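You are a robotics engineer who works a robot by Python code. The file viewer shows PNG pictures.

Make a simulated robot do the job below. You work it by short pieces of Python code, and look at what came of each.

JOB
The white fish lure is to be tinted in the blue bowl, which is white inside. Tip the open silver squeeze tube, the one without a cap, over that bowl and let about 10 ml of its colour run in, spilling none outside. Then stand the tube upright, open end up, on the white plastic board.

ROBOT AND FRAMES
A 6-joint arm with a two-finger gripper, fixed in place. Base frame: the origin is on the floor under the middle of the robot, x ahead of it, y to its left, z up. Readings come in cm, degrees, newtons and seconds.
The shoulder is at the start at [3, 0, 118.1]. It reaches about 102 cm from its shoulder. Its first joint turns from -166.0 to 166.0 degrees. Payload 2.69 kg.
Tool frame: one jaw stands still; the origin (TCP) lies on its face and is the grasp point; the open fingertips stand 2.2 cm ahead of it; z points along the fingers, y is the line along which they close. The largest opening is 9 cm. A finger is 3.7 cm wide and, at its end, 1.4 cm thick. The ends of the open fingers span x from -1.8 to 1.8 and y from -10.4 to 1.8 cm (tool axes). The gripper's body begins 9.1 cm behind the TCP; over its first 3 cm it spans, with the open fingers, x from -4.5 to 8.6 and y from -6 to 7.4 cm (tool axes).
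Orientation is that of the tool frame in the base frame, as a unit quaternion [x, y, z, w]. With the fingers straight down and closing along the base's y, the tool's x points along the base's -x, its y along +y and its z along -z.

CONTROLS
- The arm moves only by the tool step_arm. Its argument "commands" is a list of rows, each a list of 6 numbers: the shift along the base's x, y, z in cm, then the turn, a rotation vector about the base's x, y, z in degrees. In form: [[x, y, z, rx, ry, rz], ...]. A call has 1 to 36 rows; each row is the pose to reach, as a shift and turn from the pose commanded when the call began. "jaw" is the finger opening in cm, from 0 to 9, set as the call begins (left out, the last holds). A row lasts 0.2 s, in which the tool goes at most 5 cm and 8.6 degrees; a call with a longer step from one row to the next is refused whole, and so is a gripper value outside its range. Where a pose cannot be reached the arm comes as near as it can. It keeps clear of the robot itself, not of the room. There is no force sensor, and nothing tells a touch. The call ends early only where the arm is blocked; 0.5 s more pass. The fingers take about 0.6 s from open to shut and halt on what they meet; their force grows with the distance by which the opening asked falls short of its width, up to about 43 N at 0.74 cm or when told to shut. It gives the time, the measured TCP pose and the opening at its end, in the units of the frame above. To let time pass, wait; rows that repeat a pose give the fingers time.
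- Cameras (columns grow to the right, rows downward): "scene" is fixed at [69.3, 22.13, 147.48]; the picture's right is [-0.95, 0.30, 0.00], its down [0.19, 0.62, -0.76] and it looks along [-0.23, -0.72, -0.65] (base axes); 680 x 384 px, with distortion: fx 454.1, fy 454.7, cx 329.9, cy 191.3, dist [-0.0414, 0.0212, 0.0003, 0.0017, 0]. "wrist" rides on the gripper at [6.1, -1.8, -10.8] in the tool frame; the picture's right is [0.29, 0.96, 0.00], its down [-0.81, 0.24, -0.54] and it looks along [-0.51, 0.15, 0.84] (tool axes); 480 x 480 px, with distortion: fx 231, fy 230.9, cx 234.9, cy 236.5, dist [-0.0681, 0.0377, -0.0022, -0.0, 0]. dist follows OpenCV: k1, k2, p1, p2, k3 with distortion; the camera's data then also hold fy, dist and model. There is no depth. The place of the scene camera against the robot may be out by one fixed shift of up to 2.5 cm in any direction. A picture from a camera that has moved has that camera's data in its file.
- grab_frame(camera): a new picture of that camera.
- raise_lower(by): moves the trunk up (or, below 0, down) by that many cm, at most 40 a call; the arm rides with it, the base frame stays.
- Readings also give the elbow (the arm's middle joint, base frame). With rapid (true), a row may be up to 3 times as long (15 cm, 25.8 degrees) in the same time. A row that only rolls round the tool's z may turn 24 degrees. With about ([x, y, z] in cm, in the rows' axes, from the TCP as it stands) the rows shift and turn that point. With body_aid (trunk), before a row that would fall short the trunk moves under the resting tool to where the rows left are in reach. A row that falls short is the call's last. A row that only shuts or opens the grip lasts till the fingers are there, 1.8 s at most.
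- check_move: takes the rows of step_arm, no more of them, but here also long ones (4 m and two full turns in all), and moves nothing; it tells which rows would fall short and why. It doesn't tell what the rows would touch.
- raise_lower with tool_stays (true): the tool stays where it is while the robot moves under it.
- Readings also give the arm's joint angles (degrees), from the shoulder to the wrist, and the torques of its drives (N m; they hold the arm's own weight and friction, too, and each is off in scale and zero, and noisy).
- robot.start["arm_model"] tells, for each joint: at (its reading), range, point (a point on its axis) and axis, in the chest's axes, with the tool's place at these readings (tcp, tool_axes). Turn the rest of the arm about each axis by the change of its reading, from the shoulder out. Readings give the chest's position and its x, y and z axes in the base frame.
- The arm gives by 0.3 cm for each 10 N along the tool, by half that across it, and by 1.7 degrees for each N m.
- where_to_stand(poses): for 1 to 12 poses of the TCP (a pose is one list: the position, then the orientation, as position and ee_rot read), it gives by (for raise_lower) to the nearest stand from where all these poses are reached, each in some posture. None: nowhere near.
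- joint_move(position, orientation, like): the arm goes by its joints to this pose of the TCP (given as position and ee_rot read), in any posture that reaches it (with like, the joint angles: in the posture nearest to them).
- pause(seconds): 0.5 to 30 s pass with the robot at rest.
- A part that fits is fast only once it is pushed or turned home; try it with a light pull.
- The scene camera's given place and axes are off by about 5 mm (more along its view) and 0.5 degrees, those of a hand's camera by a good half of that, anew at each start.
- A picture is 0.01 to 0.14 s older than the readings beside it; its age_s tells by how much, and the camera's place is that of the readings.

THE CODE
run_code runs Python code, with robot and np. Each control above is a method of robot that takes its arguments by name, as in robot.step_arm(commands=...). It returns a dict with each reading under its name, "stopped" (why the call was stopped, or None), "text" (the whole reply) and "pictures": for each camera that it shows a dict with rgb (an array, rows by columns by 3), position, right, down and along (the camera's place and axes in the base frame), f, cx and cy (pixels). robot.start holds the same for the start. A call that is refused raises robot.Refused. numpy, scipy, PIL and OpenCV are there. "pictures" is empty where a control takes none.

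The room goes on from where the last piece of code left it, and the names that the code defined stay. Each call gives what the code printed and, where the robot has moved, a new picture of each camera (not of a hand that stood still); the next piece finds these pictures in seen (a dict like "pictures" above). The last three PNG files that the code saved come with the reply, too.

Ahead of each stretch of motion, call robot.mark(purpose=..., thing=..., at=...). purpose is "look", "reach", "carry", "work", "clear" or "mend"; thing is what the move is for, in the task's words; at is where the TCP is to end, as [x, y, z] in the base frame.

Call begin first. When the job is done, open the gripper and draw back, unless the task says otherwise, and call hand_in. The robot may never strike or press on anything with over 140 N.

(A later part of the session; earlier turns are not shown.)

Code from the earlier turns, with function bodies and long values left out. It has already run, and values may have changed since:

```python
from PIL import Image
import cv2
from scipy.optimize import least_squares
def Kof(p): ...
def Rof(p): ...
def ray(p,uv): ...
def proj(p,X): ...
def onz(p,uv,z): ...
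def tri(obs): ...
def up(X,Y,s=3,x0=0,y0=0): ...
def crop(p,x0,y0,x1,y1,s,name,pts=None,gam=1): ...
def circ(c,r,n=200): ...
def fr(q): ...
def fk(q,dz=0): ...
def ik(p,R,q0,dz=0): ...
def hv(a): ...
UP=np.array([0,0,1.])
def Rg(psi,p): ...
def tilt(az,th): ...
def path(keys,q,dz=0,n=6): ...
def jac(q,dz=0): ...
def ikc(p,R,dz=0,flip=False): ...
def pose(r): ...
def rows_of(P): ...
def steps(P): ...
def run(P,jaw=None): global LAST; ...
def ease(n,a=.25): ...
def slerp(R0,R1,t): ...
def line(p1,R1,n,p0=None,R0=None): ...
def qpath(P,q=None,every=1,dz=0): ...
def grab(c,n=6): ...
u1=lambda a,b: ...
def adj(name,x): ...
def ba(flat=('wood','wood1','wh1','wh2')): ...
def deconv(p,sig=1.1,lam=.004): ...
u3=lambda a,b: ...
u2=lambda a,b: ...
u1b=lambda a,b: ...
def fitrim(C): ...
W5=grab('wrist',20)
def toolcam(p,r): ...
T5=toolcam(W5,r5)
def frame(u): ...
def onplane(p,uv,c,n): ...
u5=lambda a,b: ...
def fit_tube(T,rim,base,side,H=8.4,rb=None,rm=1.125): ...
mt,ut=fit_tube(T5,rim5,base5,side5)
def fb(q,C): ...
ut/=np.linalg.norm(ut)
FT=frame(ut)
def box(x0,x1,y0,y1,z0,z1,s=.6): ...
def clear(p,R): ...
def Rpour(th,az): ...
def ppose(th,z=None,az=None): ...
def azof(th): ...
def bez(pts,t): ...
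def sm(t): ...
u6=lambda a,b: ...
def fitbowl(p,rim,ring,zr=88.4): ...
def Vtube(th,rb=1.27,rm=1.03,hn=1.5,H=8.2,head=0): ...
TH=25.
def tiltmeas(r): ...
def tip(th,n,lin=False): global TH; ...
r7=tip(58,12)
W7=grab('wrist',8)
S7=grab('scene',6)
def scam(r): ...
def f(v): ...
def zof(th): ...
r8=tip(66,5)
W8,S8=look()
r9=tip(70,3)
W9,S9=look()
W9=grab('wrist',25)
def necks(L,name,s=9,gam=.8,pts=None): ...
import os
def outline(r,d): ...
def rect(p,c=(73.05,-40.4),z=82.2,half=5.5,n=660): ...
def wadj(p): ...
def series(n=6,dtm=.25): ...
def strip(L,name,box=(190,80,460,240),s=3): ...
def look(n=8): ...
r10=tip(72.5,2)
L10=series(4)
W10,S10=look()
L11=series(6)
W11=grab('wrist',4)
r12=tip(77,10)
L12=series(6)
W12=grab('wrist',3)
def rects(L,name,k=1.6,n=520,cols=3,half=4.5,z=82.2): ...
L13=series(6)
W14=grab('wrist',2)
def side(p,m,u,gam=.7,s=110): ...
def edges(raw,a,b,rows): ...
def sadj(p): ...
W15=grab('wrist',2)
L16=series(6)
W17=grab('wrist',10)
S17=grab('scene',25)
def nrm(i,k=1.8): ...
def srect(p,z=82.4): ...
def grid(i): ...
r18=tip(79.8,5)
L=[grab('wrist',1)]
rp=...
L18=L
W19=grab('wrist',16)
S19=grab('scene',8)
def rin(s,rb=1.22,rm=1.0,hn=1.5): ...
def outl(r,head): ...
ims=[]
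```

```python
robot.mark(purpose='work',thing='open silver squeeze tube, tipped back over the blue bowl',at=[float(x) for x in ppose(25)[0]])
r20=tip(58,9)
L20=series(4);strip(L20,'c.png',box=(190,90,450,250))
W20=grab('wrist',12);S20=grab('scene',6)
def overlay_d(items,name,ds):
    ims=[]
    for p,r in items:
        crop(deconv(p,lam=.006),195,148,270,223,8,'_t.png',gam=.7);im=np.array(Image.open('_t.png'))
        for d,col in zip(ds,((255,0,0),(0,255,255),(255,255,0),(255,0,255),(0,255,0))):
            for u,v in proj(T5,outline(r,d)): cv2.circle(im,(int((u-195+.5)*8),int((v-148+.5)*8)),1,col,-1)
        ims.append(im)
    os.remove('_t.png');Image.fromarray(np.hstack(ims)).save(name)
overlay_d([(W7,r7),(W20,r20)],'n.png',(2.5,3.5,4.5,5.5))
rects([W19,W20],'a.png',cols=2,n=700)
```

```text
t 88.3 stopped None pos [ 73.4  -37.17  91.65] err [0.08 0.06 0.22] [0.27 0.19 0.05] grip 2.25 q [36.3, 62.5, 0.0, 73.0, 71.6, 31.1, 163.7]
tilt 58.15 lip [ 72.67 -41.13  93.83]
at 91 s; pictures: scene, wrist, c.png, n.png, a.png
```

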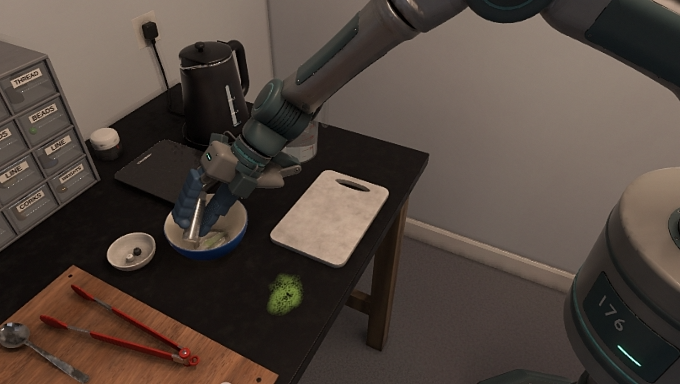

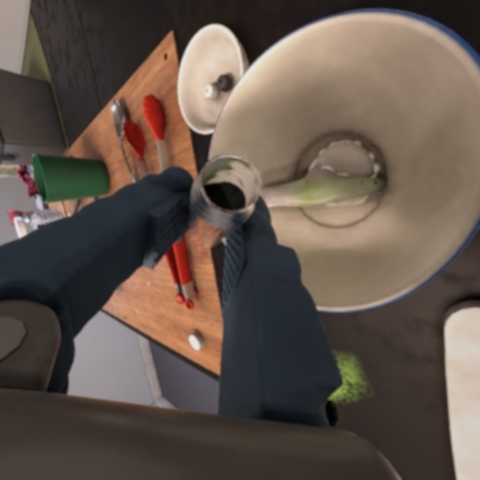

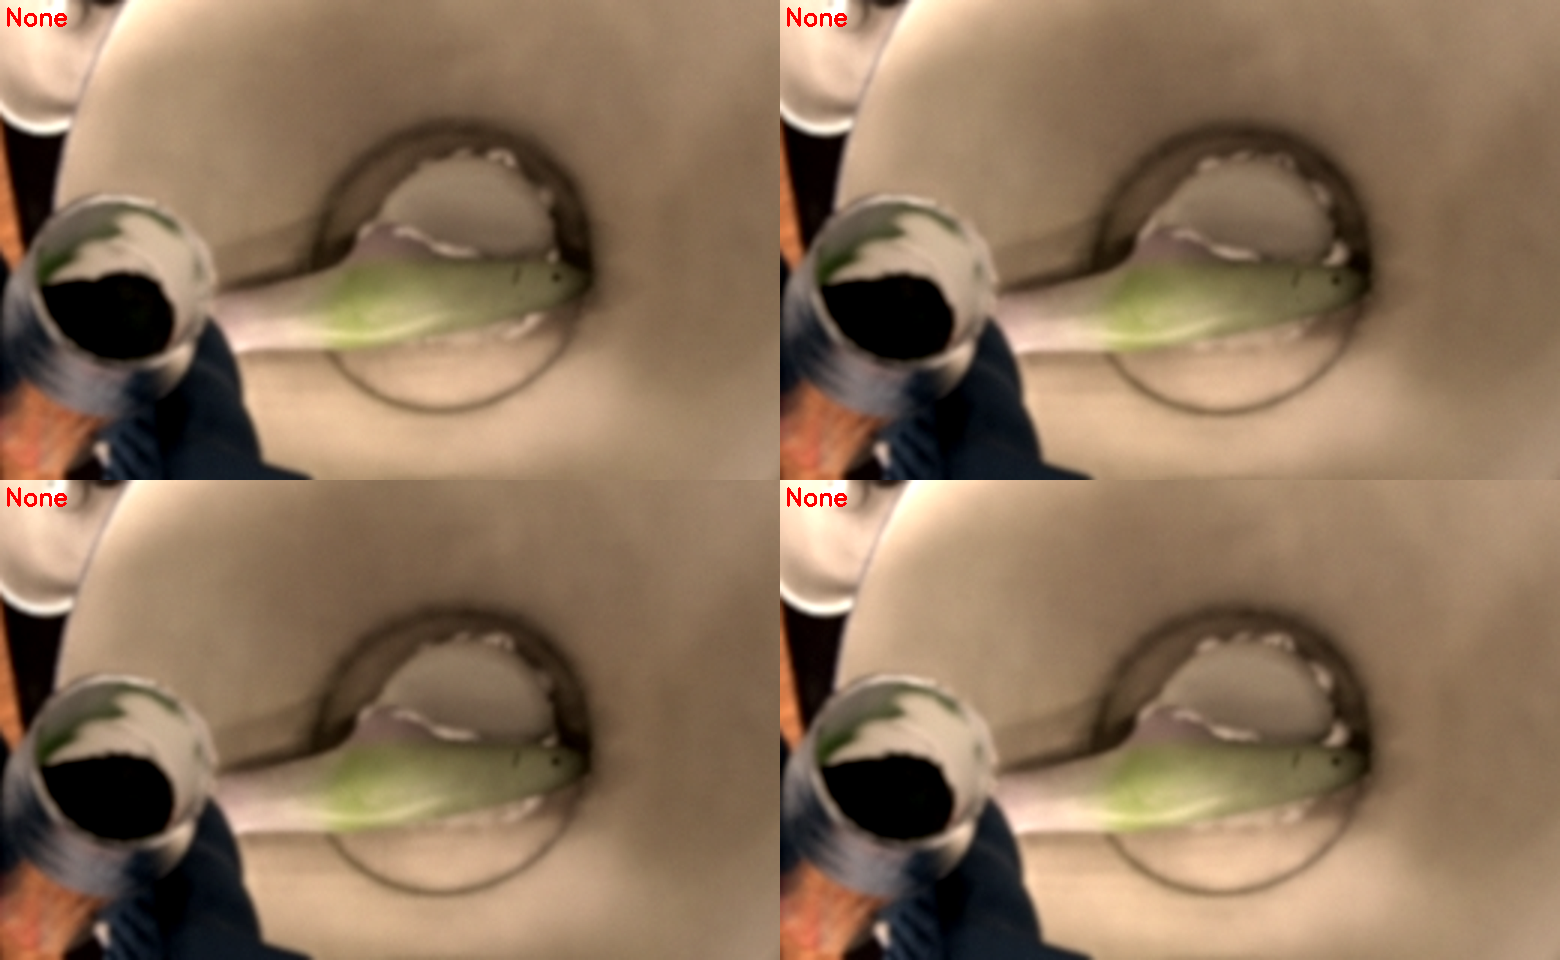

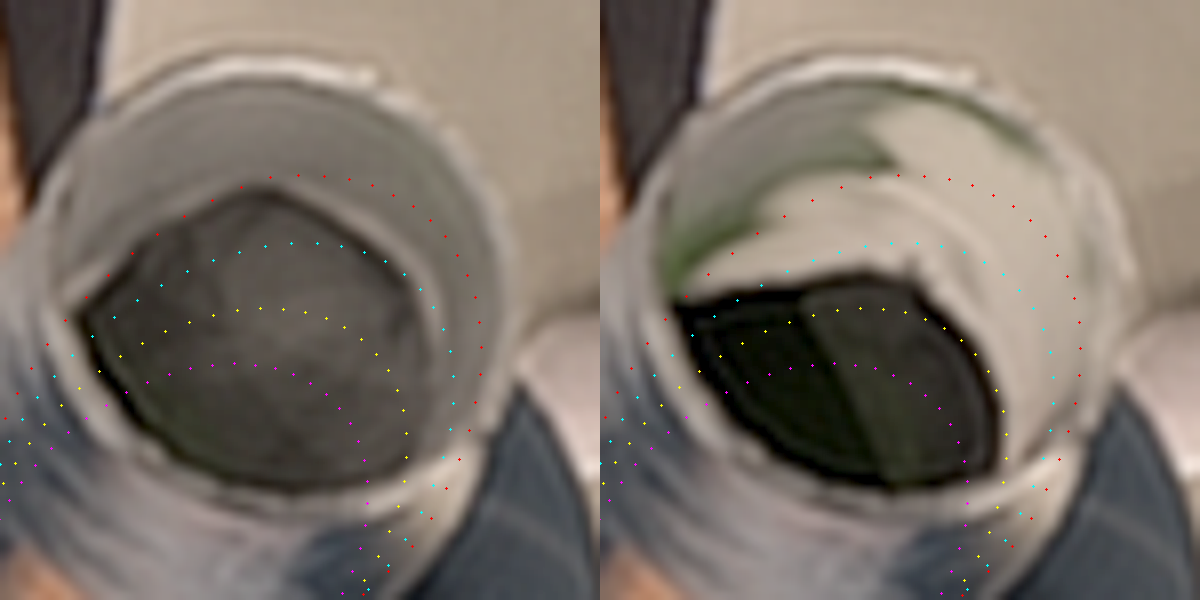

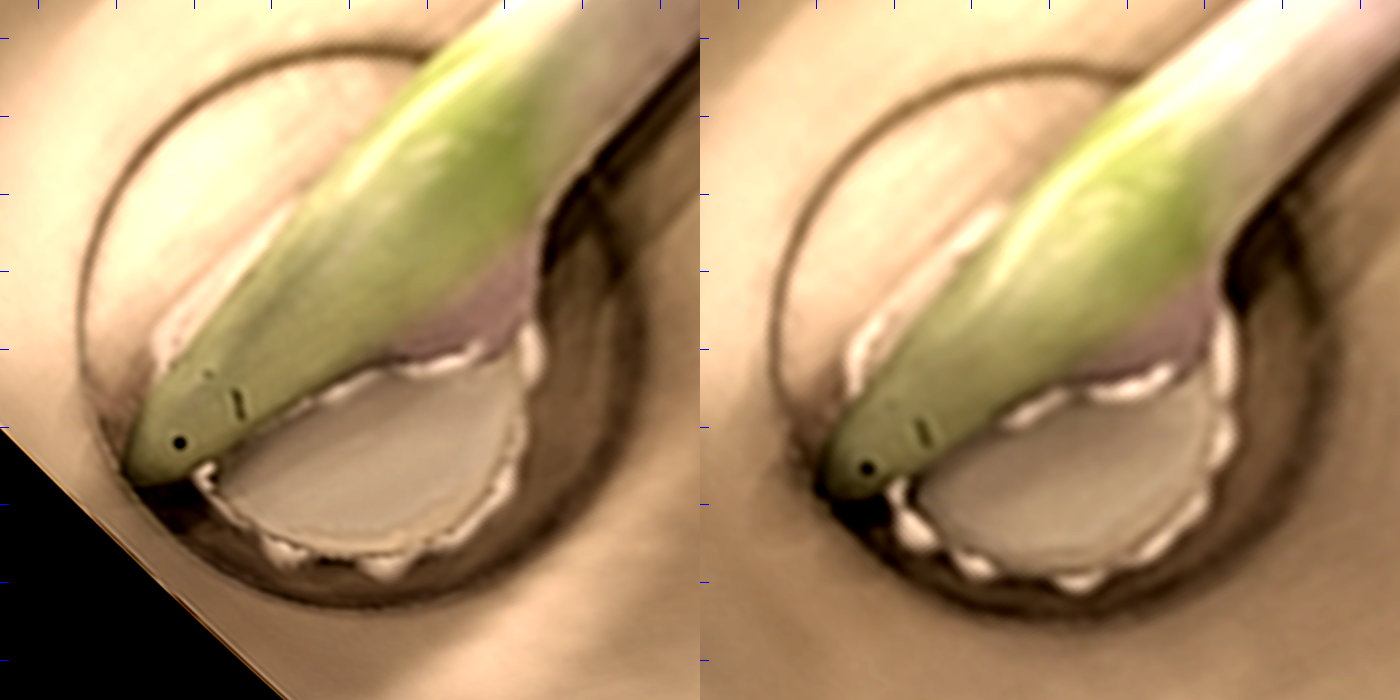

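```python
W21=grab('wrist',12)
def trace(r,d,mode,s=6):
    n=pose(r)[1].T@UP;c=mt-d*ut
    xs=195+(np.arange(75*s)+.5)/s-.5;ys=148+(np.arange(75*s)+.5)/s-.5;U,Vv=np.meshgrid(xs,ys)
    nn=cv2.undistortPoints(np.c_[U.ravel(),Vv.ravel()][:,None,:],Kof(T5),np.array(T5['dist']))[:,0]
    D=np.c_[nn,np.ones(len(nn))]@Rof(T5);D/=np.linalg.norm(D,axis=1)[:,None];o=T5['position']
    Xm=o+D*(((mt-o)@ut)/(D@ut))[:,None];ok=np.linalg.norm(Xm-mt,axis=1)<1.0
    X=o+D*(((c-o)@n)/(D@n))[:,None];sd=(mt-X)@ut;rad=np.linalg.norm(X-mt+sd[:,None]*ut,axis=1);ok&=(rad<rin(sd))&(sd>0)
    ci=-(D@n)
    if mode=='refl': E=D+2*ci[:,None]*n
    else: e=1/1.33;E=e*D+(e*ci-np.sqrt(1-e*e*(1-ci*ci)))[:,None]*n
    Pp=X-mt+sd[:,None]*ut;Ep=E-(E@ut)[:,None]*ut;a=(Ep**2).sum(1);b=(Pp*Ep).sum(1);cc=(Pp**2).sum(1)-1.22**2
    t=(-b+np.sqrt(np.maximum(b*b-a*cc,0)))/a;S=sd-t*(E@ut);S[~ok]=np.nan
    return S.reshape(U.shape)
def showtr(items,mode,name):
    ims=[]
    for p,r,d in items:
        crop(deconv(p,lam=.01),195,148,270,223,6,'_t.png',gam=.6);im=np.array(Image.open('_t.png'));S=trace(r,d,mode)
        Fl=np.floor(S);e=(Fl!=np.roll(Fl,1,0))|(Fl!=np.roll(Fl,1,1));e&=~np.isnan(S)&~np.isnan(np.roll(S,1,0))&~np.isnan(np.roll(S,1,1))
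        im[e]=(0,200,255)
        for k in range(1,11):
            m=e&(np.abs(S-k)<.2)
            if m.any(): yy,xx=np.nonzero(m);j=len(yy)//2;cv2.putText(im,str(k),(int(xx[j]),int(yy[j])),0,.5,(255,255,0),1)
        ims.append(im)
    os.remove('_t.png');Image.fromarray(np.vstack([np.hstack(ims[:4]),np.hstack(ims[4:])])).save(name)
it=[(W7,r7,3.1),(W8,r8,3.1),(W9,r9,3.1),(W10,r10,3.1),(W12,r12,3.8),(W17,r12,4.4),(W19,rp,4.5),(W21,r20,4.4)]
showtr(it,'refl','a.png');showtr(it,'refr','b.png')
```

```text
at 91 s; pictures: a.png, b.png
```

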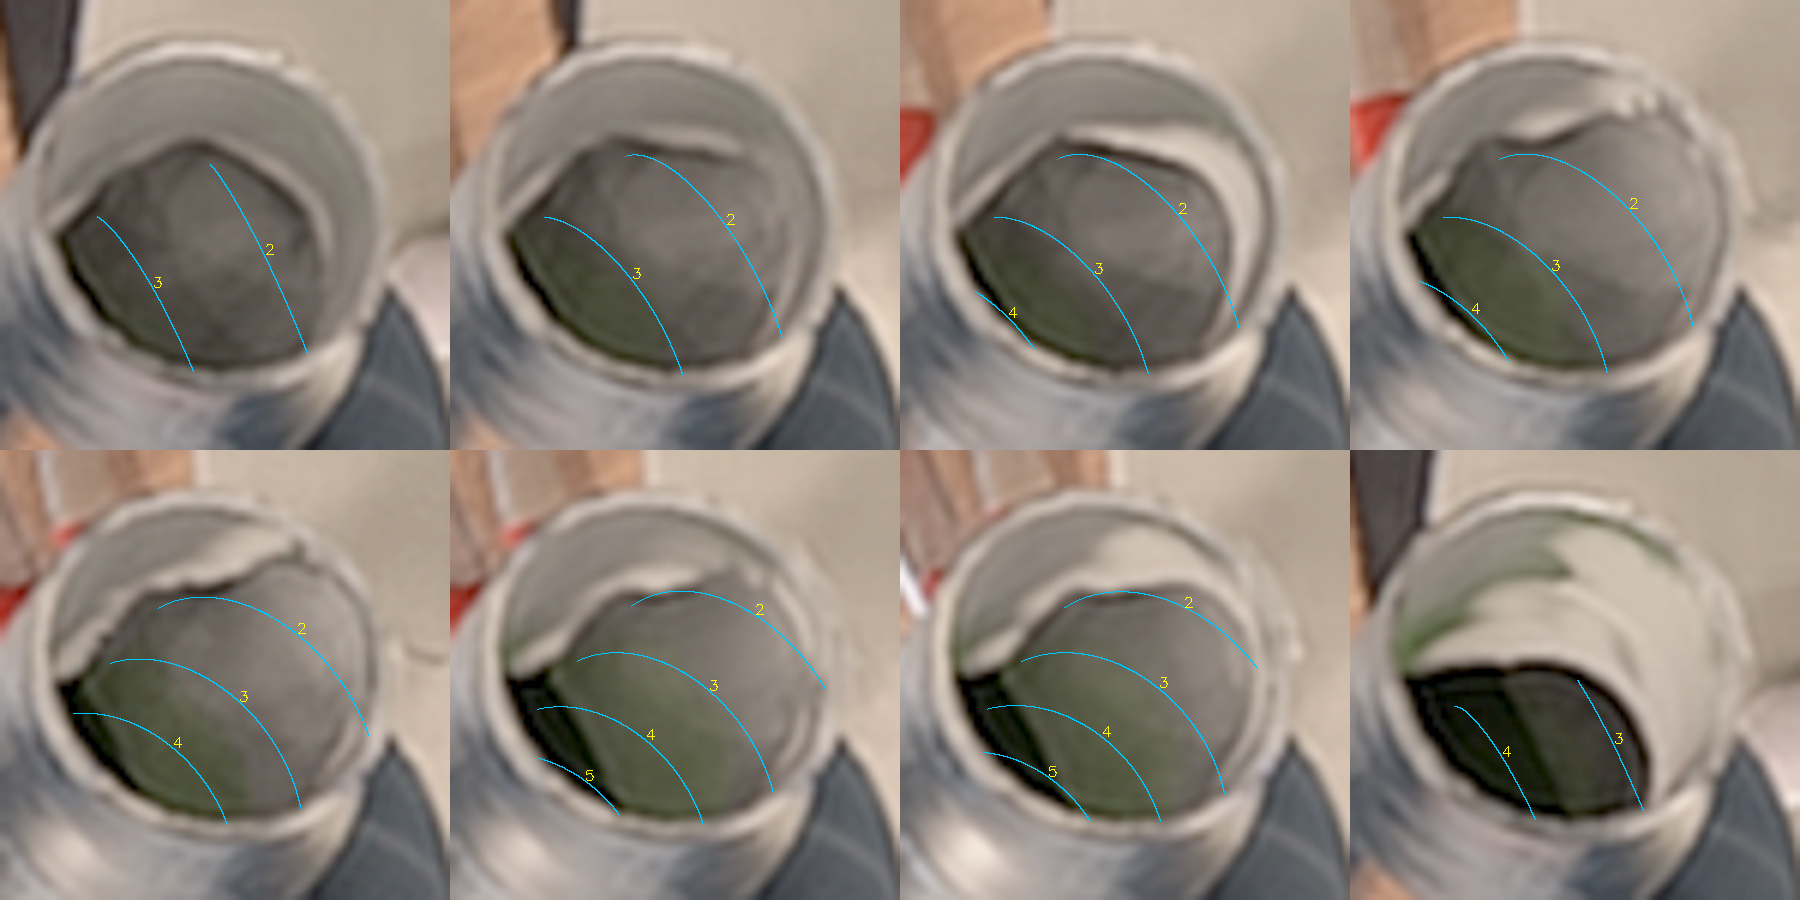

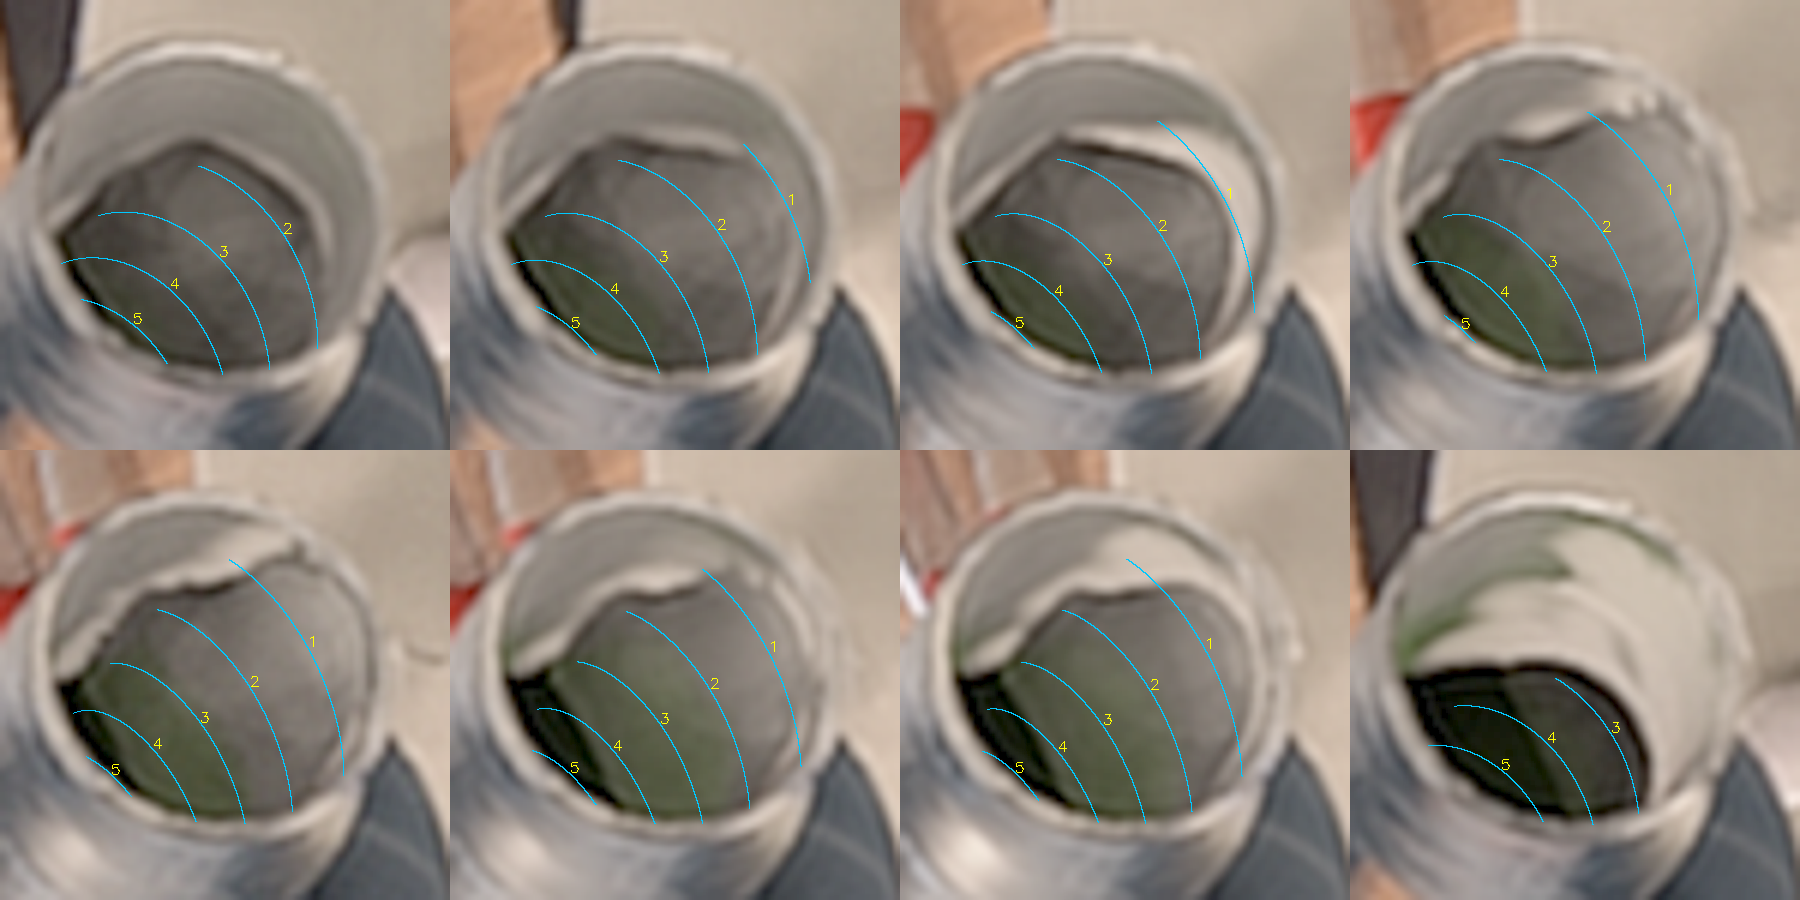

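```python
ims=[]
for p in (W9,W11,W12,W17,W19,W21):
    crop(deconv(p,lam=.015),197,165,252,215,10,'_t.png',gam=.45);ims.append(np.array(Image.open('_t.png')))
os.remove('_t.png');Image.fromarray(np.vstack([np.hstack(ims[:3]),np.hstack(ims[3:])])).save('a.png')
v6=lambda a,b:up(a,b,6,195,148)
LN={'W12':(r12,[v6(83,240),v6(122,312)]),'W17':(r12,[v6(550-450,228),v6(605-450,345)]),'W19':(rp,[v6(1003-900,228),v6(1058-900,347)]),'W21':(r20,[v6(1503-1350,228),v6(1568-1350,365)])}
def Vd(th,d,rb=1.21,rm=1.0,H=8.45):
    t=np.radians(th);return Vtube(th,rb=rb,rm=rm,H=H,head=rm*np.sin(t)-d*np.cos(t))
for sd in(2.2,2.6,3.0,3.4,3.8):
    o=[]
    for k,(r,L) in LN.items():
        n=pose(r)[1].T@UP;X=np.array([onplane(T5,uv,mt-sd*ut,ut) for uv in L]);d=-((X-mt)@n)/(n@ut)
        o.append((k,np.round(d,2).tolist(),round(Vd(tiltmeas(r),d.mean()),1)))
    print(sd,o)
print([round(Vd(70.2,d),1) for d in(2.6,2.9,3.2)])
edge=[up(a-600,b,8,195,148) for a,b in[(690,303),(760,287),(840,272),(900,280),(950,315),(985,370),(1002,430)]]
for rb in (1.1,1.21,1.3):
    r=least_squares(lambda s:[np.linalg.norm(onplane(T5,uv,mt-s[0]*ut,ut)-mt+s[0]*ut)-rb for uv in edge],[3.]);print(rb,r.x,r.fun)
```

```text
2.2 [('W12', [0.86, 1.16], 30.4), ('W17', [1.55, 1.77], 28.5), ('W19', [1.52, 1.75], 27.4), ('W21', [2.58, 2.67], 26.7)]
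2.6 [('W12', [1.68, 1.99], 28.0), ('W17', [2.41, 2.63], 25.7), ('W19', [2.49, 2.73], 24.4), ('W21', [3.17, 3.26], 24.1)]
3.0 [('W12', [2.51, 2.83], 25.1), ('W17', [3.26, 3.5], 22.5), ('W19', [3.47, 3.72], 21.2), ('W21', [3.76, 3.85], 21.4)]
3.4 [('W12', [3.33, 3.67], 22.0), ('W17', [4.12, 4.36], 19.1), ('W19', [4.45, 4.71], 17.9), ('W21', [4.35, 4.45], 18.6)]
3.8 [('W12', [4.16, 4.51], 18.7), ('W17', [4.97, 5.23], 15.8), ('W19', [5.43, 5.69], 14.7), ('W21', [4.93, 5.04], 15.9)]
[26.5, 25.3, 24.0]
1.1 [2.39] [-0.06 -0.14 -0.04  0.05  0.07  0.05  0.04]
1.21 [2.66] [-0.1  -0.15 -0.03  0.07  0.09  0.05  0.01]
1.3 [2.89] [-0.12 -0.16 -0.02  0.09  0.1   0.05 -0.  ]
at 91 s; pictures: a.png
```

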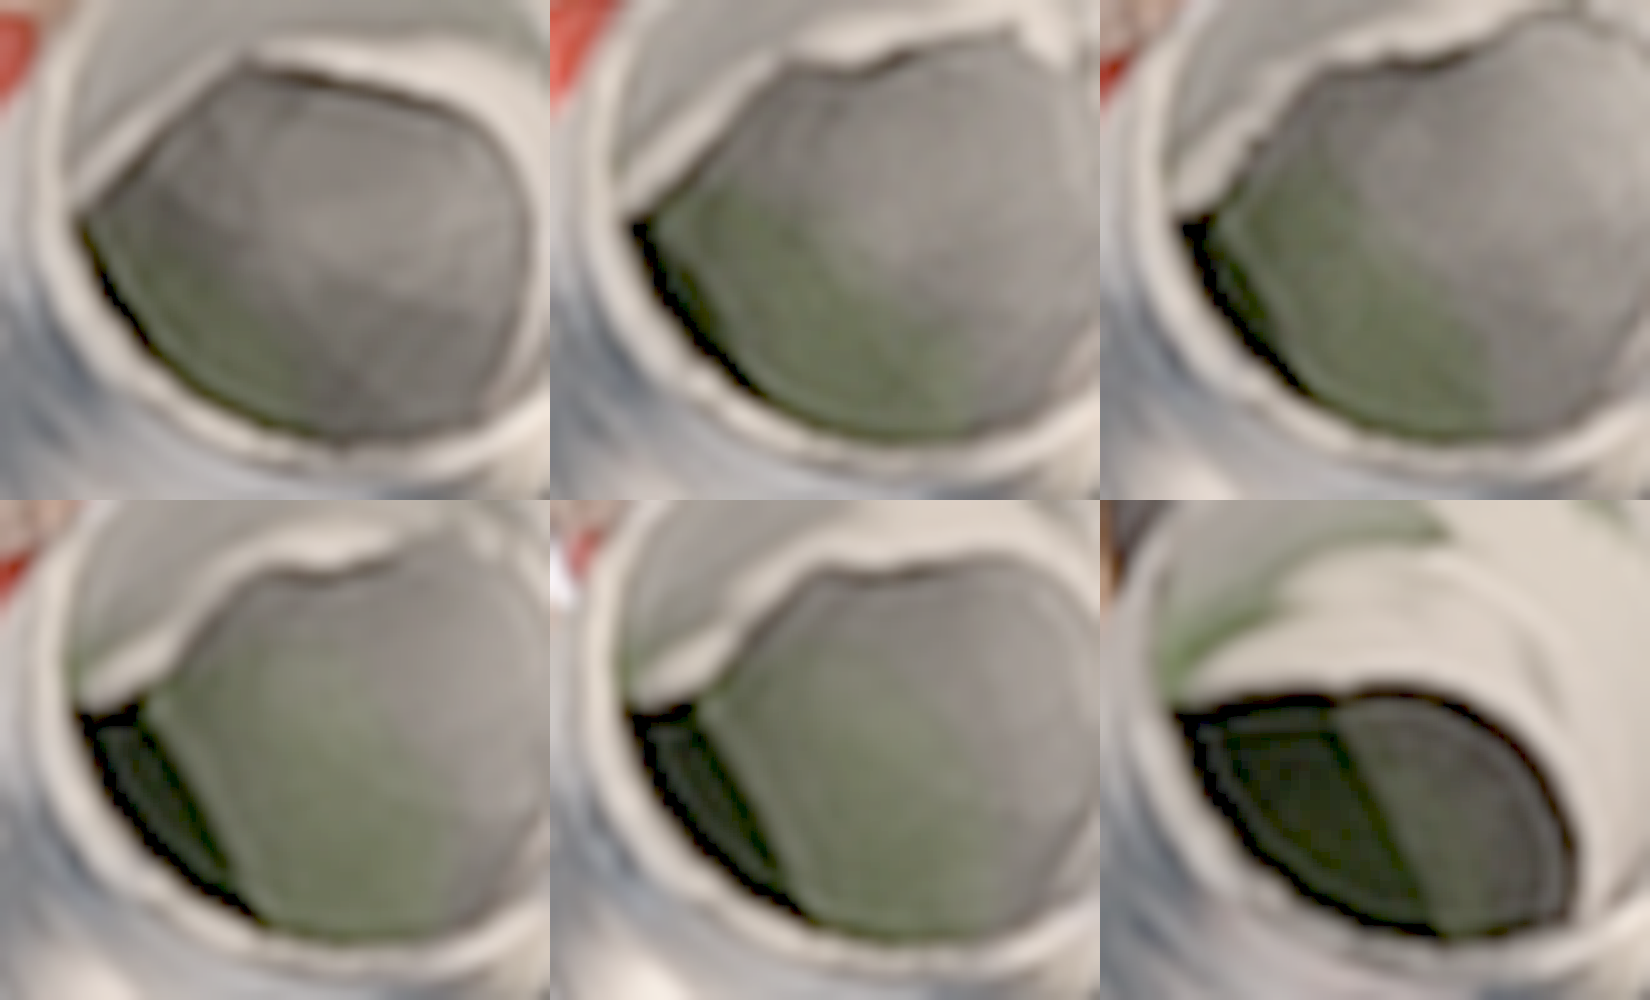

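```python
def gauge(p,r,sd=2.8,ret=False):
    n=pose(r)[1].T@UP;g=-(n-(n@ut)*ut);g/=np.linalg.norm(g);w=np.cross(ut,g)
    xs=np.arange(-.6,1.2,.01);ys=np.arange(-1.2,1.21,.05);A,B=np.meshgrid(xs,ys)
    X=mt-sd*ut+A.ravel()[:,None]*g+B.ravel()[:,None]*w;o=T5['position'];D=X-o
    Xm=o+D*(((mt-o)@ut)/(D@ut))[:,None]
    ok=((np.linalg.norm(Xm-mt,axis=1)<.87)&(np.hypot(A,B).ravel()<1.02)).reshape(A.shape)
    uv=proj(T5,X).astype(np.float32);src=deconv(p,lam=.03)['rgb'].astype(np.float32)[...,1]
    I=cv2.remap(src,uv[:,0].reshape(A.shape),uv[:,1].reshape(A.shape),cv2.INTER_CUBIC)
    G=np.gradient(I,axis=1);cnt=ok.sum(0);pr=np.where(cnt>=4,(G*ok).sum(0)/np.maximum(cnt,1),0)
    i=pr.argmax();x=xs[i];th=tiltmeas(r);d=sd+x*np.tan(np.radians(th))
    return round(x,2),round(d,2),round(Vd(th,d),1),round(pr[i],2)
def mean(L): return L[0][1]|{'rgbf':np.mean([p['rgb'] for t,p in L],0)}
SEQ=[('70 t32',W9,r9),('t33',mean(L10),r10),('t34.5',W10,r10),('t39',mean(L11),r10),('t40.5',W11,r10),('t48',mean(L12[:3]),r12),('t48.6',mean(L12[3:]),r12),('t49.3',W12,r12),('t53.7',mean(L13),r12),('t58',W14,r12),('t62',W15,r12),('t66',mean(L16),r12),('t70',W17,r12),('80 t75.6',L18[0],r18),('t79',L18[1],r18),('t86',W19,rp),('58 t91',W21,r20)]
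for k,p,r in SEQ: print(k,gauge(p,r),gauge(p,r,3.1))
e5=[up(a,b,9,195,148) for a,b in[(85,310),(150,272),(220,256),(300,270),(380,320),(440,395),(468,460)]]
r_=least_squares(lambda s:[np.linalg.norm(onplane(T5,uv,mt-s[0]*ut,ut)-mt+s[0]*ut)-1.21 for uv in e5],[3.]);print('upright',r_.x,r_.fun)
rects([SEQ[i][1] for i in(2,3,4,5,7,8,9,12,16)],'a.png',z=82.7,n=500)
```

```text
70 t32 (np.float64(-0.22), np.float64(2.19), 28.2, np.float64(0.86)) (np.float64(-0.15), np.float64(2.68), 26.2, np.float64(1.07))
t33 (np.float64(-0.22), np.float64(2.09), 28.2, np.float64(1.86)) (np.float64(-0.15), np.float64(2.62), 26.2, np.float64(2.12))
t34.5 (np.float64(-0.22), np.float64(2.09), 28.2, np.float64(3.3)) (np.float64(-0.15), np.float64(2.62), 26.2, np.float64(3.68))
t39 (np.float64(-0.22), np.float64(2.09), 28.2, np.float64(3.16)) (np.float64(-0.15), np.float64(2.62), 26.2, np.float64(2.88))
t40.5 (np.float64(-0.22), np.float64(2.09), 28.2, np.float64(2.49)) (np.float64(-0.01), np.float64(3.07), 24.4, np.float64(2.24))
t48 (np.float64(-0.22), np.float64(1.81), 28.0, np.float64(2.57)) (np.float64(-0.05), np.float64(2.88), 24.4, np.float64(2.43))
t48.6 (np.float64(-0.12), np.float64(2.26), 26.6, np.float64(2.37)) (np.float64(-0.05), np.float64(2.88), 24.4, np.float64(2.49))
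t49.3 (np.float64(-0.11), np.float64(2.31), 26.4, np.float64(2.27)) (np.float64(0.0), np.float64(3.1), 23.5, np.float64(2.48))
t53.7 (np.float64(0.0), np.float64(2.8), 24.7, np.float64(3.4)) (np.float64(0.07), np.float64(3.41), 22.3, np.float64(3.24))
t58 (np.float64(0.08), np.float64(3.16), 23.3, np.float64(2.97)) (np.float64(0.15), np.float64(3.77), 20.9, np.float64(3.34))
t62 (np.float64(0.09), np.float64(3.2), 23.1, np.float64(2.64)) (np.float64(0.17), np.float64(3.86), 20.6, np.float64(3.08))
t66 (np.float64(0.08), np.float64(3.16), 23.3, np.float64(2.75)) (np.float64(0.16), np.float64(3.82), 20.8, np.float64(3.03))
t70 (np.float64(0.09), np.float64(3.2), 23.1, np.float64(2.93)) (np.float64(0.17), np.float64(3.86), 20.6, np.float64(3.23))
80 t75.6 (np.float64(0.09), np.float64(3.31), 22.1, np.float64(2.88)) (np.float64(0.18), np.float64(4.12), 19.5, np.float64(3.17))
t79 (np.float64(0.09), np.float64(3.31), 22.1, np.float64(3.02)) (np.float64(0.17), np.float64(4.06), 19.6, np.float64(3.34))
t86 (np.float64(0.09), np.float64(3.31), 22.1, np.float64(2.96)) (np.float64(0.18), np.float64(4.12), 19.5, np.float64(3.28))
58 t91 (np.float64(0.45), np.float64(3.52), 22.7, np.float64(1.49)) (np.float64(0.54), np.float64(3.97), 20.6, np.float64(1.54))
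upright [2.26] [-0.03 -0.    0.03  0.02 -0.01 -0.02 -0.01]
at 91 s; pictures: a.png
```

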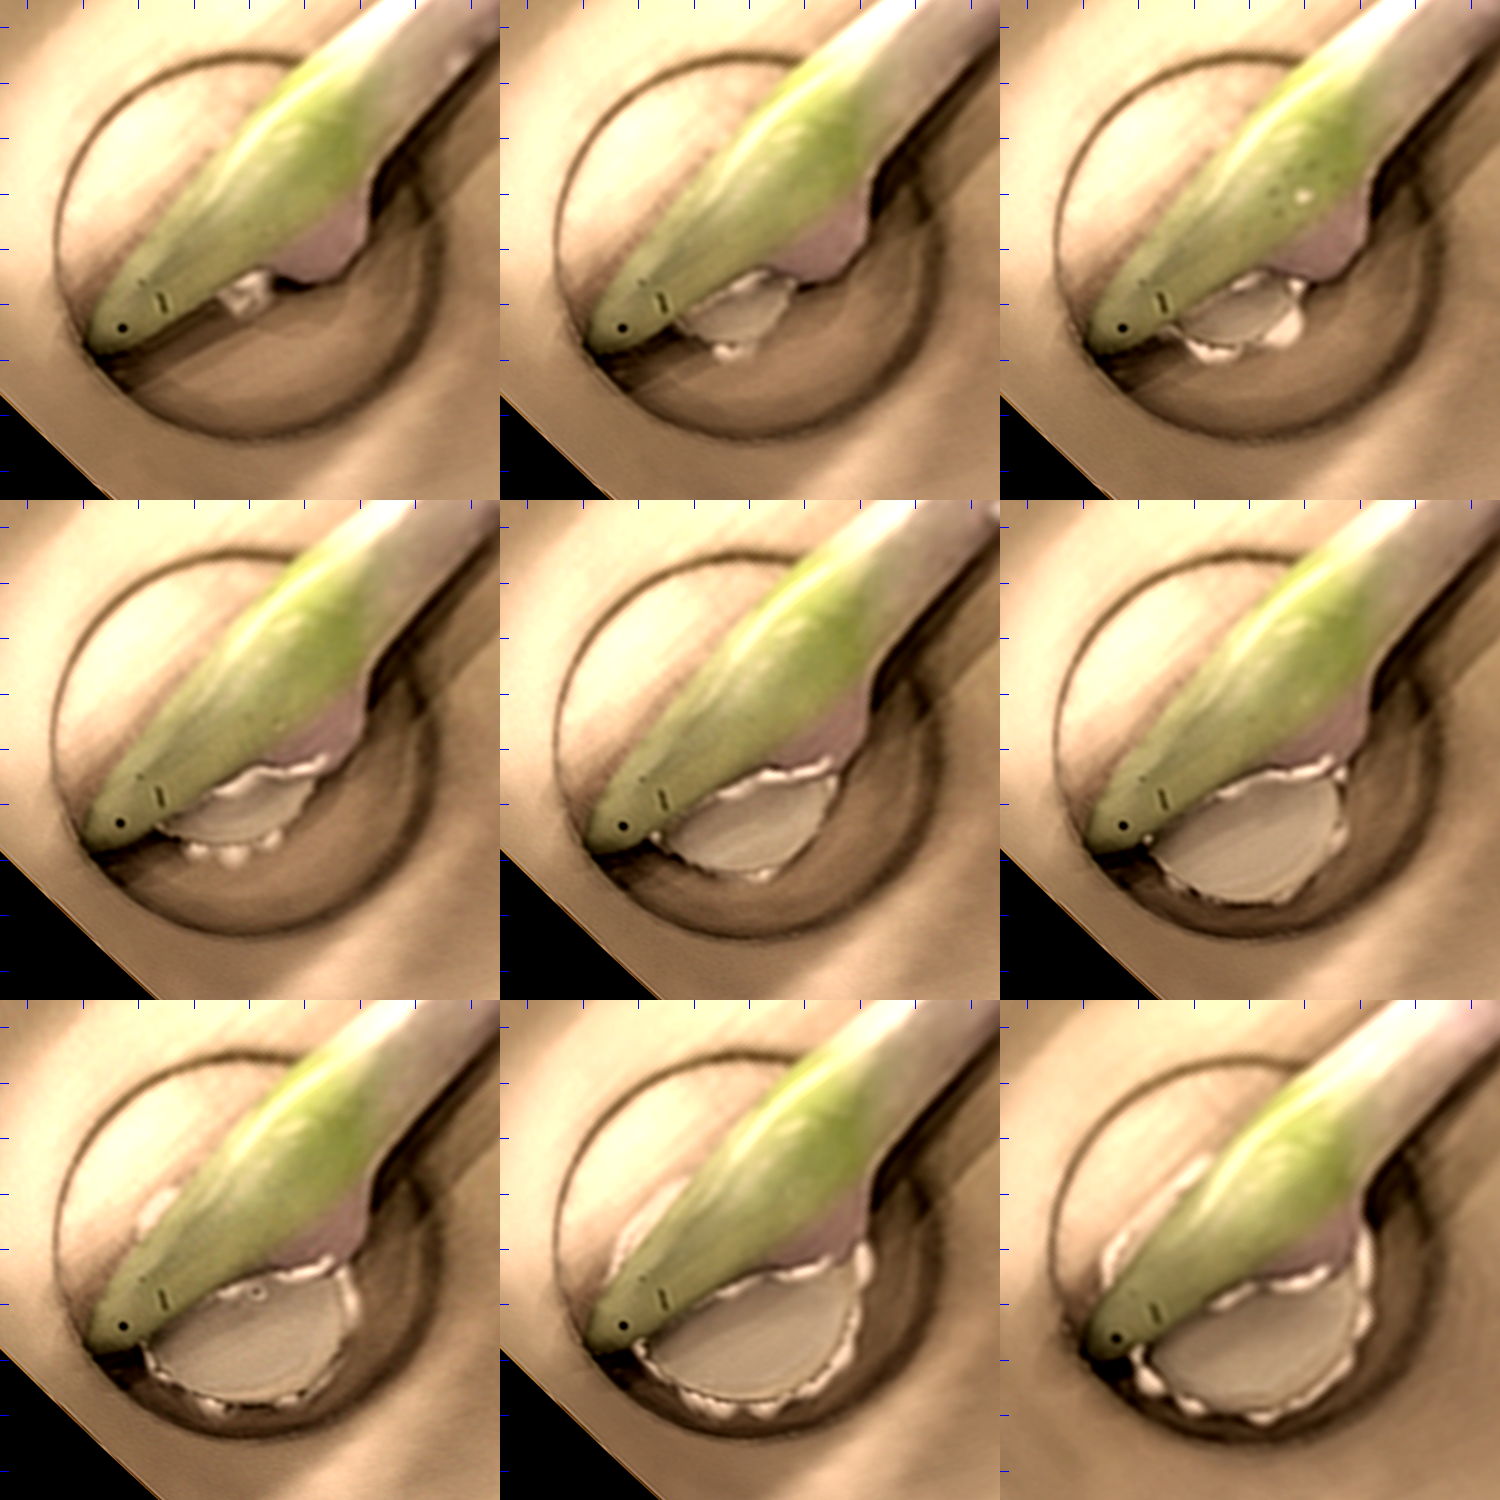

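```python
def gauge2(p,r,sd=2.8):
    n=pose(r)[1].T@UP;g=-(n-(n@ut)*ut);g/=np.linalg.norm(g);w=np.cross(ut,g)
    xs=np.arange(-.15,.7,.005);ys=np.arange(-1.2,1.21,.05);A,B=np.meshgrid(xs,ys)
    X=mt-sd*ut+A.ravel()[:,None]*g+B.ravel()[:,None]*w;o=T5['position'];D=X-o
    Xm=o+D*(((mt-o)@ut)/(D@ut))[:,None]
    ok=((np.linalg.norm(Xm-mt,axis=1)<.87)&(np.hypot(A,B).ravel()<1.02)).reshape(A.shape)
    nn=(X-o)@Rof(T5).T;uv=cv2.projectPoints(nn,np.zeros(3),np.zeros(3),Kof(T5),np.array(T5['dist']))[0][:,0].astype(np.float32)
    src=p.get('rgbf',p['rgb'])[...,1].astype(np.float32)
    I=cv2.remap(src,uv[:,0].reshape(A.shape),uv[:,1].reshape(A.shape),cv2.INTER_CUBIC)
    G=np.gradient(I,axis=1);cnt=ok.sum(0);pr=np.where(cnt>=4,(G*ok).sum(0)/np.maximum(cnt,1),0)
    pr=cv2.GaussianBlur(pr[None],(0,0),5)[0];i=pr.argmax();j=slice(max(0,i-14),i+15);wv=np.maximum(pr[j]-.5*pr[i],0);x=float((xs[j]*wv).sum()/wv.sum())
    th=tiltmeas(r);d=sd+x*np.tan(np.radians(th));return round(x,3),round(Vd(th,d),1)
for k,p,r in SEQ[7:]: print(k,gauge2(p,r))
print([gauge2(p,r12) for t,p in L16],[gauge2(p,r18) for p in L18])
base=np.mean([gauge2(p,r18)[1] for p in L18]+[gauge2(W17,r12)[1]]*2+[gauge2(W21,r20)[1]]*2);print('base',base)
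for th in(80,81,82,83,84): print(th,round(Vtube(th,rb=1.21,rm=1.,H=8.45,head=.28),1))
```

```text
t49.3 (-0.111, 26.4)
t53.7 (-0.002, 24.7)
t58 (0.064, 23.6)
t62 (0.082, 23.3)
t66 (0.075, 23.4)
t70 (0.085, 23.2)
80 t75.6 (0.092, 22.1)
t79 (0.089, 22.1)
t86 (0.09, 22.1)
58 t91 (0.454, 22.6)
[(0.08, 23.3), (0.075, 23.4), (0.071, 23.5), (0.078, 23.4), (0.074, 23.4), (0.073, 23.4)] [(0.092, 22.1), (0.089, 22.1), (0.094, 22.0), (0.092, 22.1)]
base 22.4875
80 19.6
81 18.2
82 16.7
83 15.2
84 13.7
at 91 s; pictures: none, as the robot has not moved
```

```python
robot.mark(purpose='work',thing='colour from the open silver squeeze tube into the blue bowl',at=[float(x) for x in ppose(82)[0]])
r=tip(81.3,10)
HIST=[];done=False;tlast=r['t'];ref=None
while r['t']<125:
    p=robot.grab_frame(camera='wrist')['pictures']['wrist'];x,V=gauge2(p,r);HIST.append((r['t'],round(tiltmeas(r),1),x,V,p))
    print(HIST[-1][:4])
    if len(HIST)>1 and V<=18.4 and HIST[-2][3]<=19.4: done=True;break
    rec=[h[3] for h in HIST if h[0]>=r['t']-2.6 and h[0]>=tlast]
    if r['t']-tlast>=2.5 and rec[0]-rec[-1]<.3:
        if TH>=85.5 or V<18.9: break
        r=tip(TH+1.5,2);tlast=r['t']
    else: r=robot.pause(seconds=.5)
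r22=tip(58,8)
W22=grab('wrist',10);print('done',done,gauge2(W22,r22))
idx=np.linspace(0,len(HIST)-1,8).astype(int)
strip([(str(HIST[i][:4]),HIST[i][4]) for i in idx],'c.png',box=(190,70,480,240),s=2)
rects([W21,W22],'a.png',cols=2,n=700,z=82.7)
crop(deconv(W22,lam=.01),195,148,270,223,10,'b.png',gam=.5)
```

```text
t 93.3 stopped None pos [ 73.44 -36.55  91.88] err [-0.13  0.19  0.17] [ 0.07 -0.18  0.15] grip 2.25 q [40.9, 69.1, 0.0, 68.0, 85.5, 51.1, 162.1]
tilt 81.45 lip [ 72.46 -41.    92.37]
(93.3, 81.4, 0.011, 22.9)
(93.9, 81.4, -0.016, 23.4)
(94.5, 81.4, -0.004, 23.2)
(95.2, 81.4, 0.053, 22.1)
(95.8, 81.4, 0.053, 22.1)
(96.4, 81.4, 0.063, 21.9)
(97.0, 81.4, 0.081, 21.6)
(97.7, 81.4, 0.058, 22.0)
t 98.4 stopped None pos [ 73.42 -36.54  91.88] err [-0.15  0.18  0.12] [ 0.17 -0.13  0.12] grip 2.25 q [41.2, 69.6, 0.0, 67.6, 86.2, 52.4, 162.3]
tilt 83.01 lip [ 72.43 -41.    92.25]
(98.4, 83.0, 0.045, 21.5)
(99.0, 83.1, 0.058, 21.2)
(99.6, 83.1, 0.068, 21.0)
(100.2, 83.1, 0.088, 20.7)
(100.8, 83.1, 0.103, 20.4)
(101.5, 83.1, 0.12, 20.0)
(102.1, 83.1, 0.123, 20.0)
(102.7, 83.1, 0.103, 20.4)
(103.3, 83.1, 0.11, 20.2)
t 104.0 stopped None pos [ 73.66 -36.57  92.11] err [0.08 0.15 0.31] [0.09 0.28 0.09] grip 2.25 q [41.3, 70.0, 0.0, 66.8, 86.2, 53.3, 163.4]
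tilt 84.25 lip [ 72.67 -41.03  92.37]
(104.0, 84.3, 0.086, 20.1)
(104.6, 84.3, 0.123, 19.4)
(105.2, 84.3, 0.153, 18.8)
(105.9, 84.3, 0.177, 18.3)
t 108.0 stopped None pos [ 73.38 -37.1   91.75] err [0.06 0.13 0.32] [ 0.25 -0.07 -0.05] grip 2.25 q [36.4, 62.6, 0.0, 73.2, 72.4, 31.3, 162.9]
tilt 58.25 lip [ 72.63 -41.06  93.93]
done True (-0.021, 26.1)
at 109 s; pictures: scene, wrist, c.png, a.png, b.png
```

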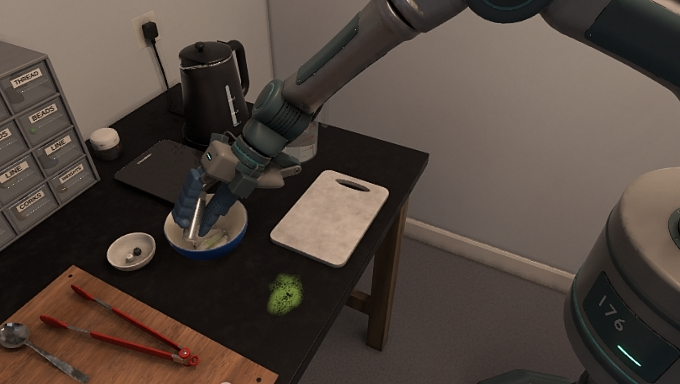

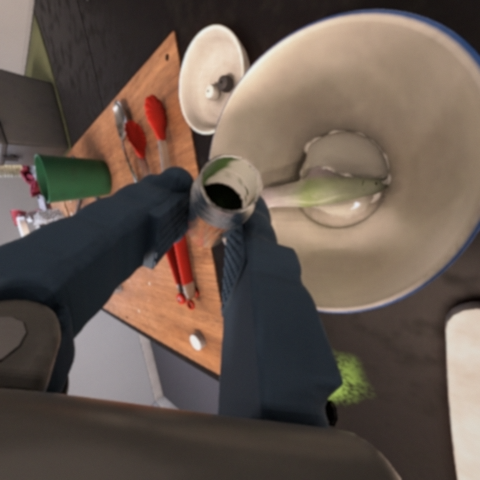

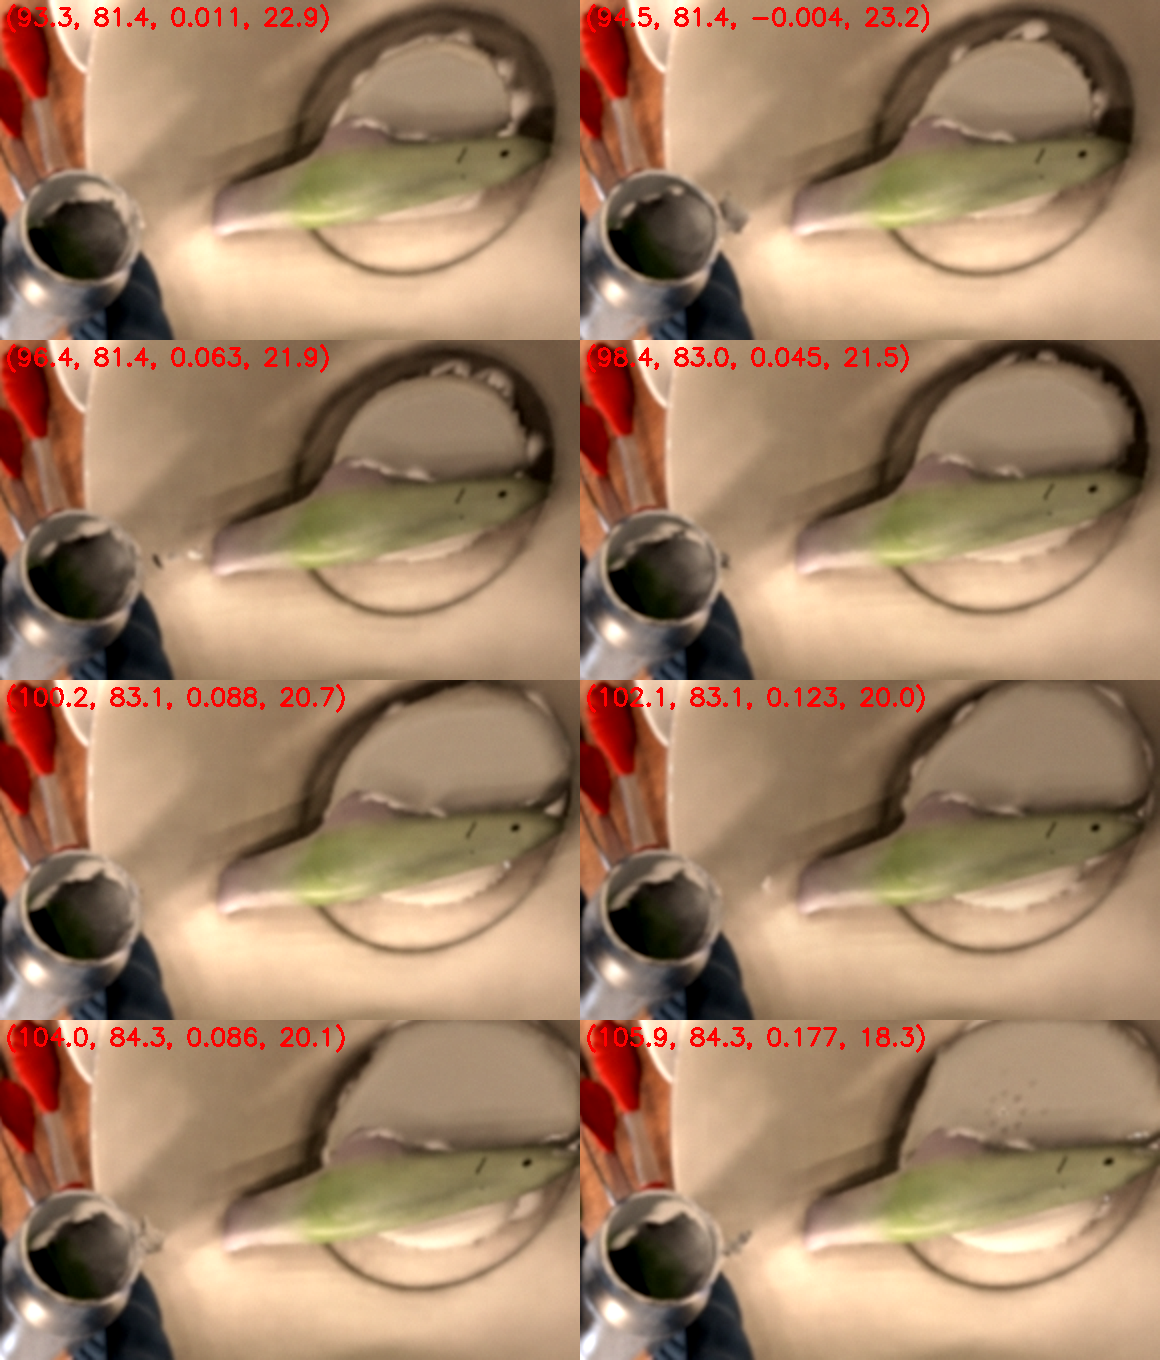

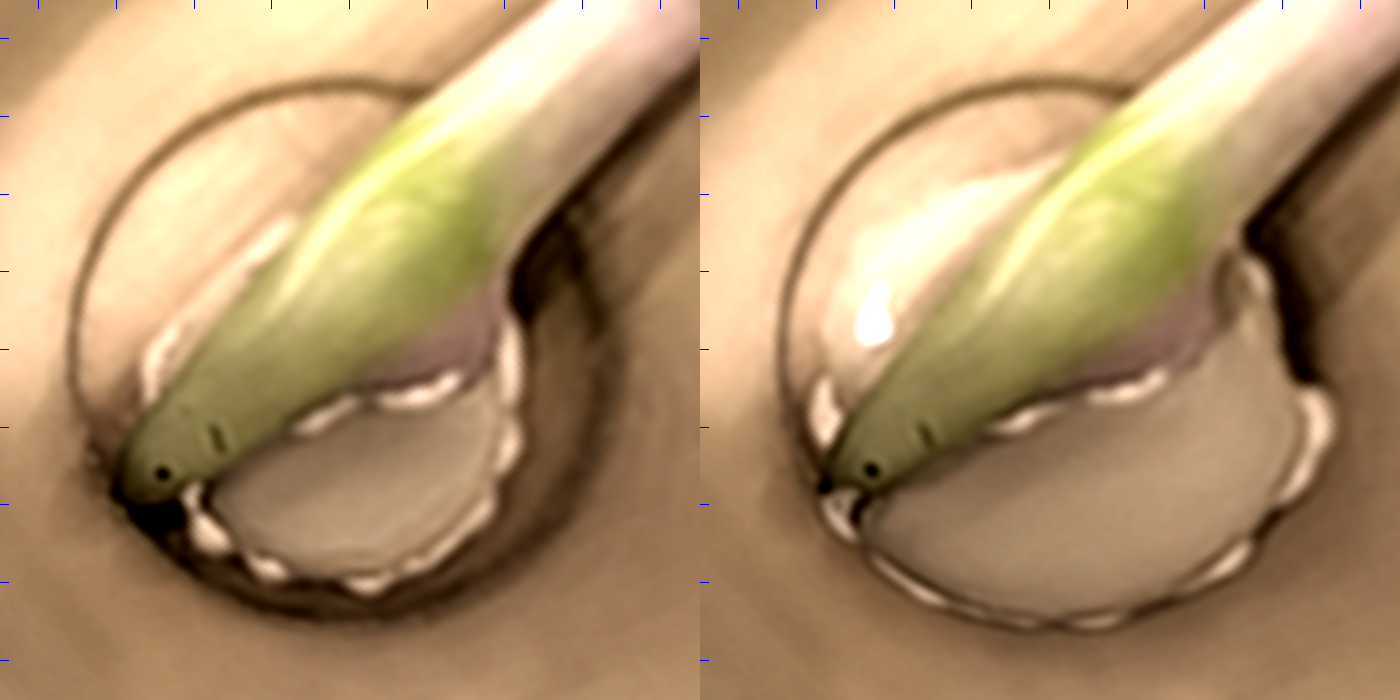

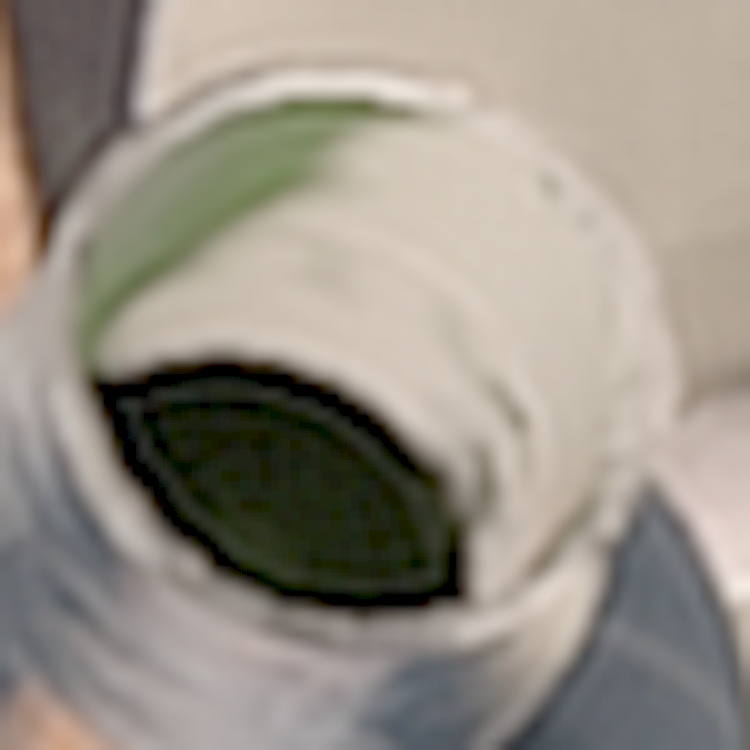

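```python
S22=grab('scene',20);W23=grab('wrist',8)
crop(S22,262,215,372,275,12,'a.png',gam=.55)
crop(deconv(W5),370,370,480,480,9,'b.png',gam=.6)
ims=[]
def rect2(p,z,c=(55,-37),half=12,n=600): return rect(p,c=c,z=z,half=half,n=n)
def edgeline(p,pts,z):
    X=np.array([onz(p,uv,z) for uv in pts]);return X
rects([W22,W23],'c.png',cols=2,n=600,z=82.7)
```

```text
at 110 s; pictures: a.png, b.png, c.png
```

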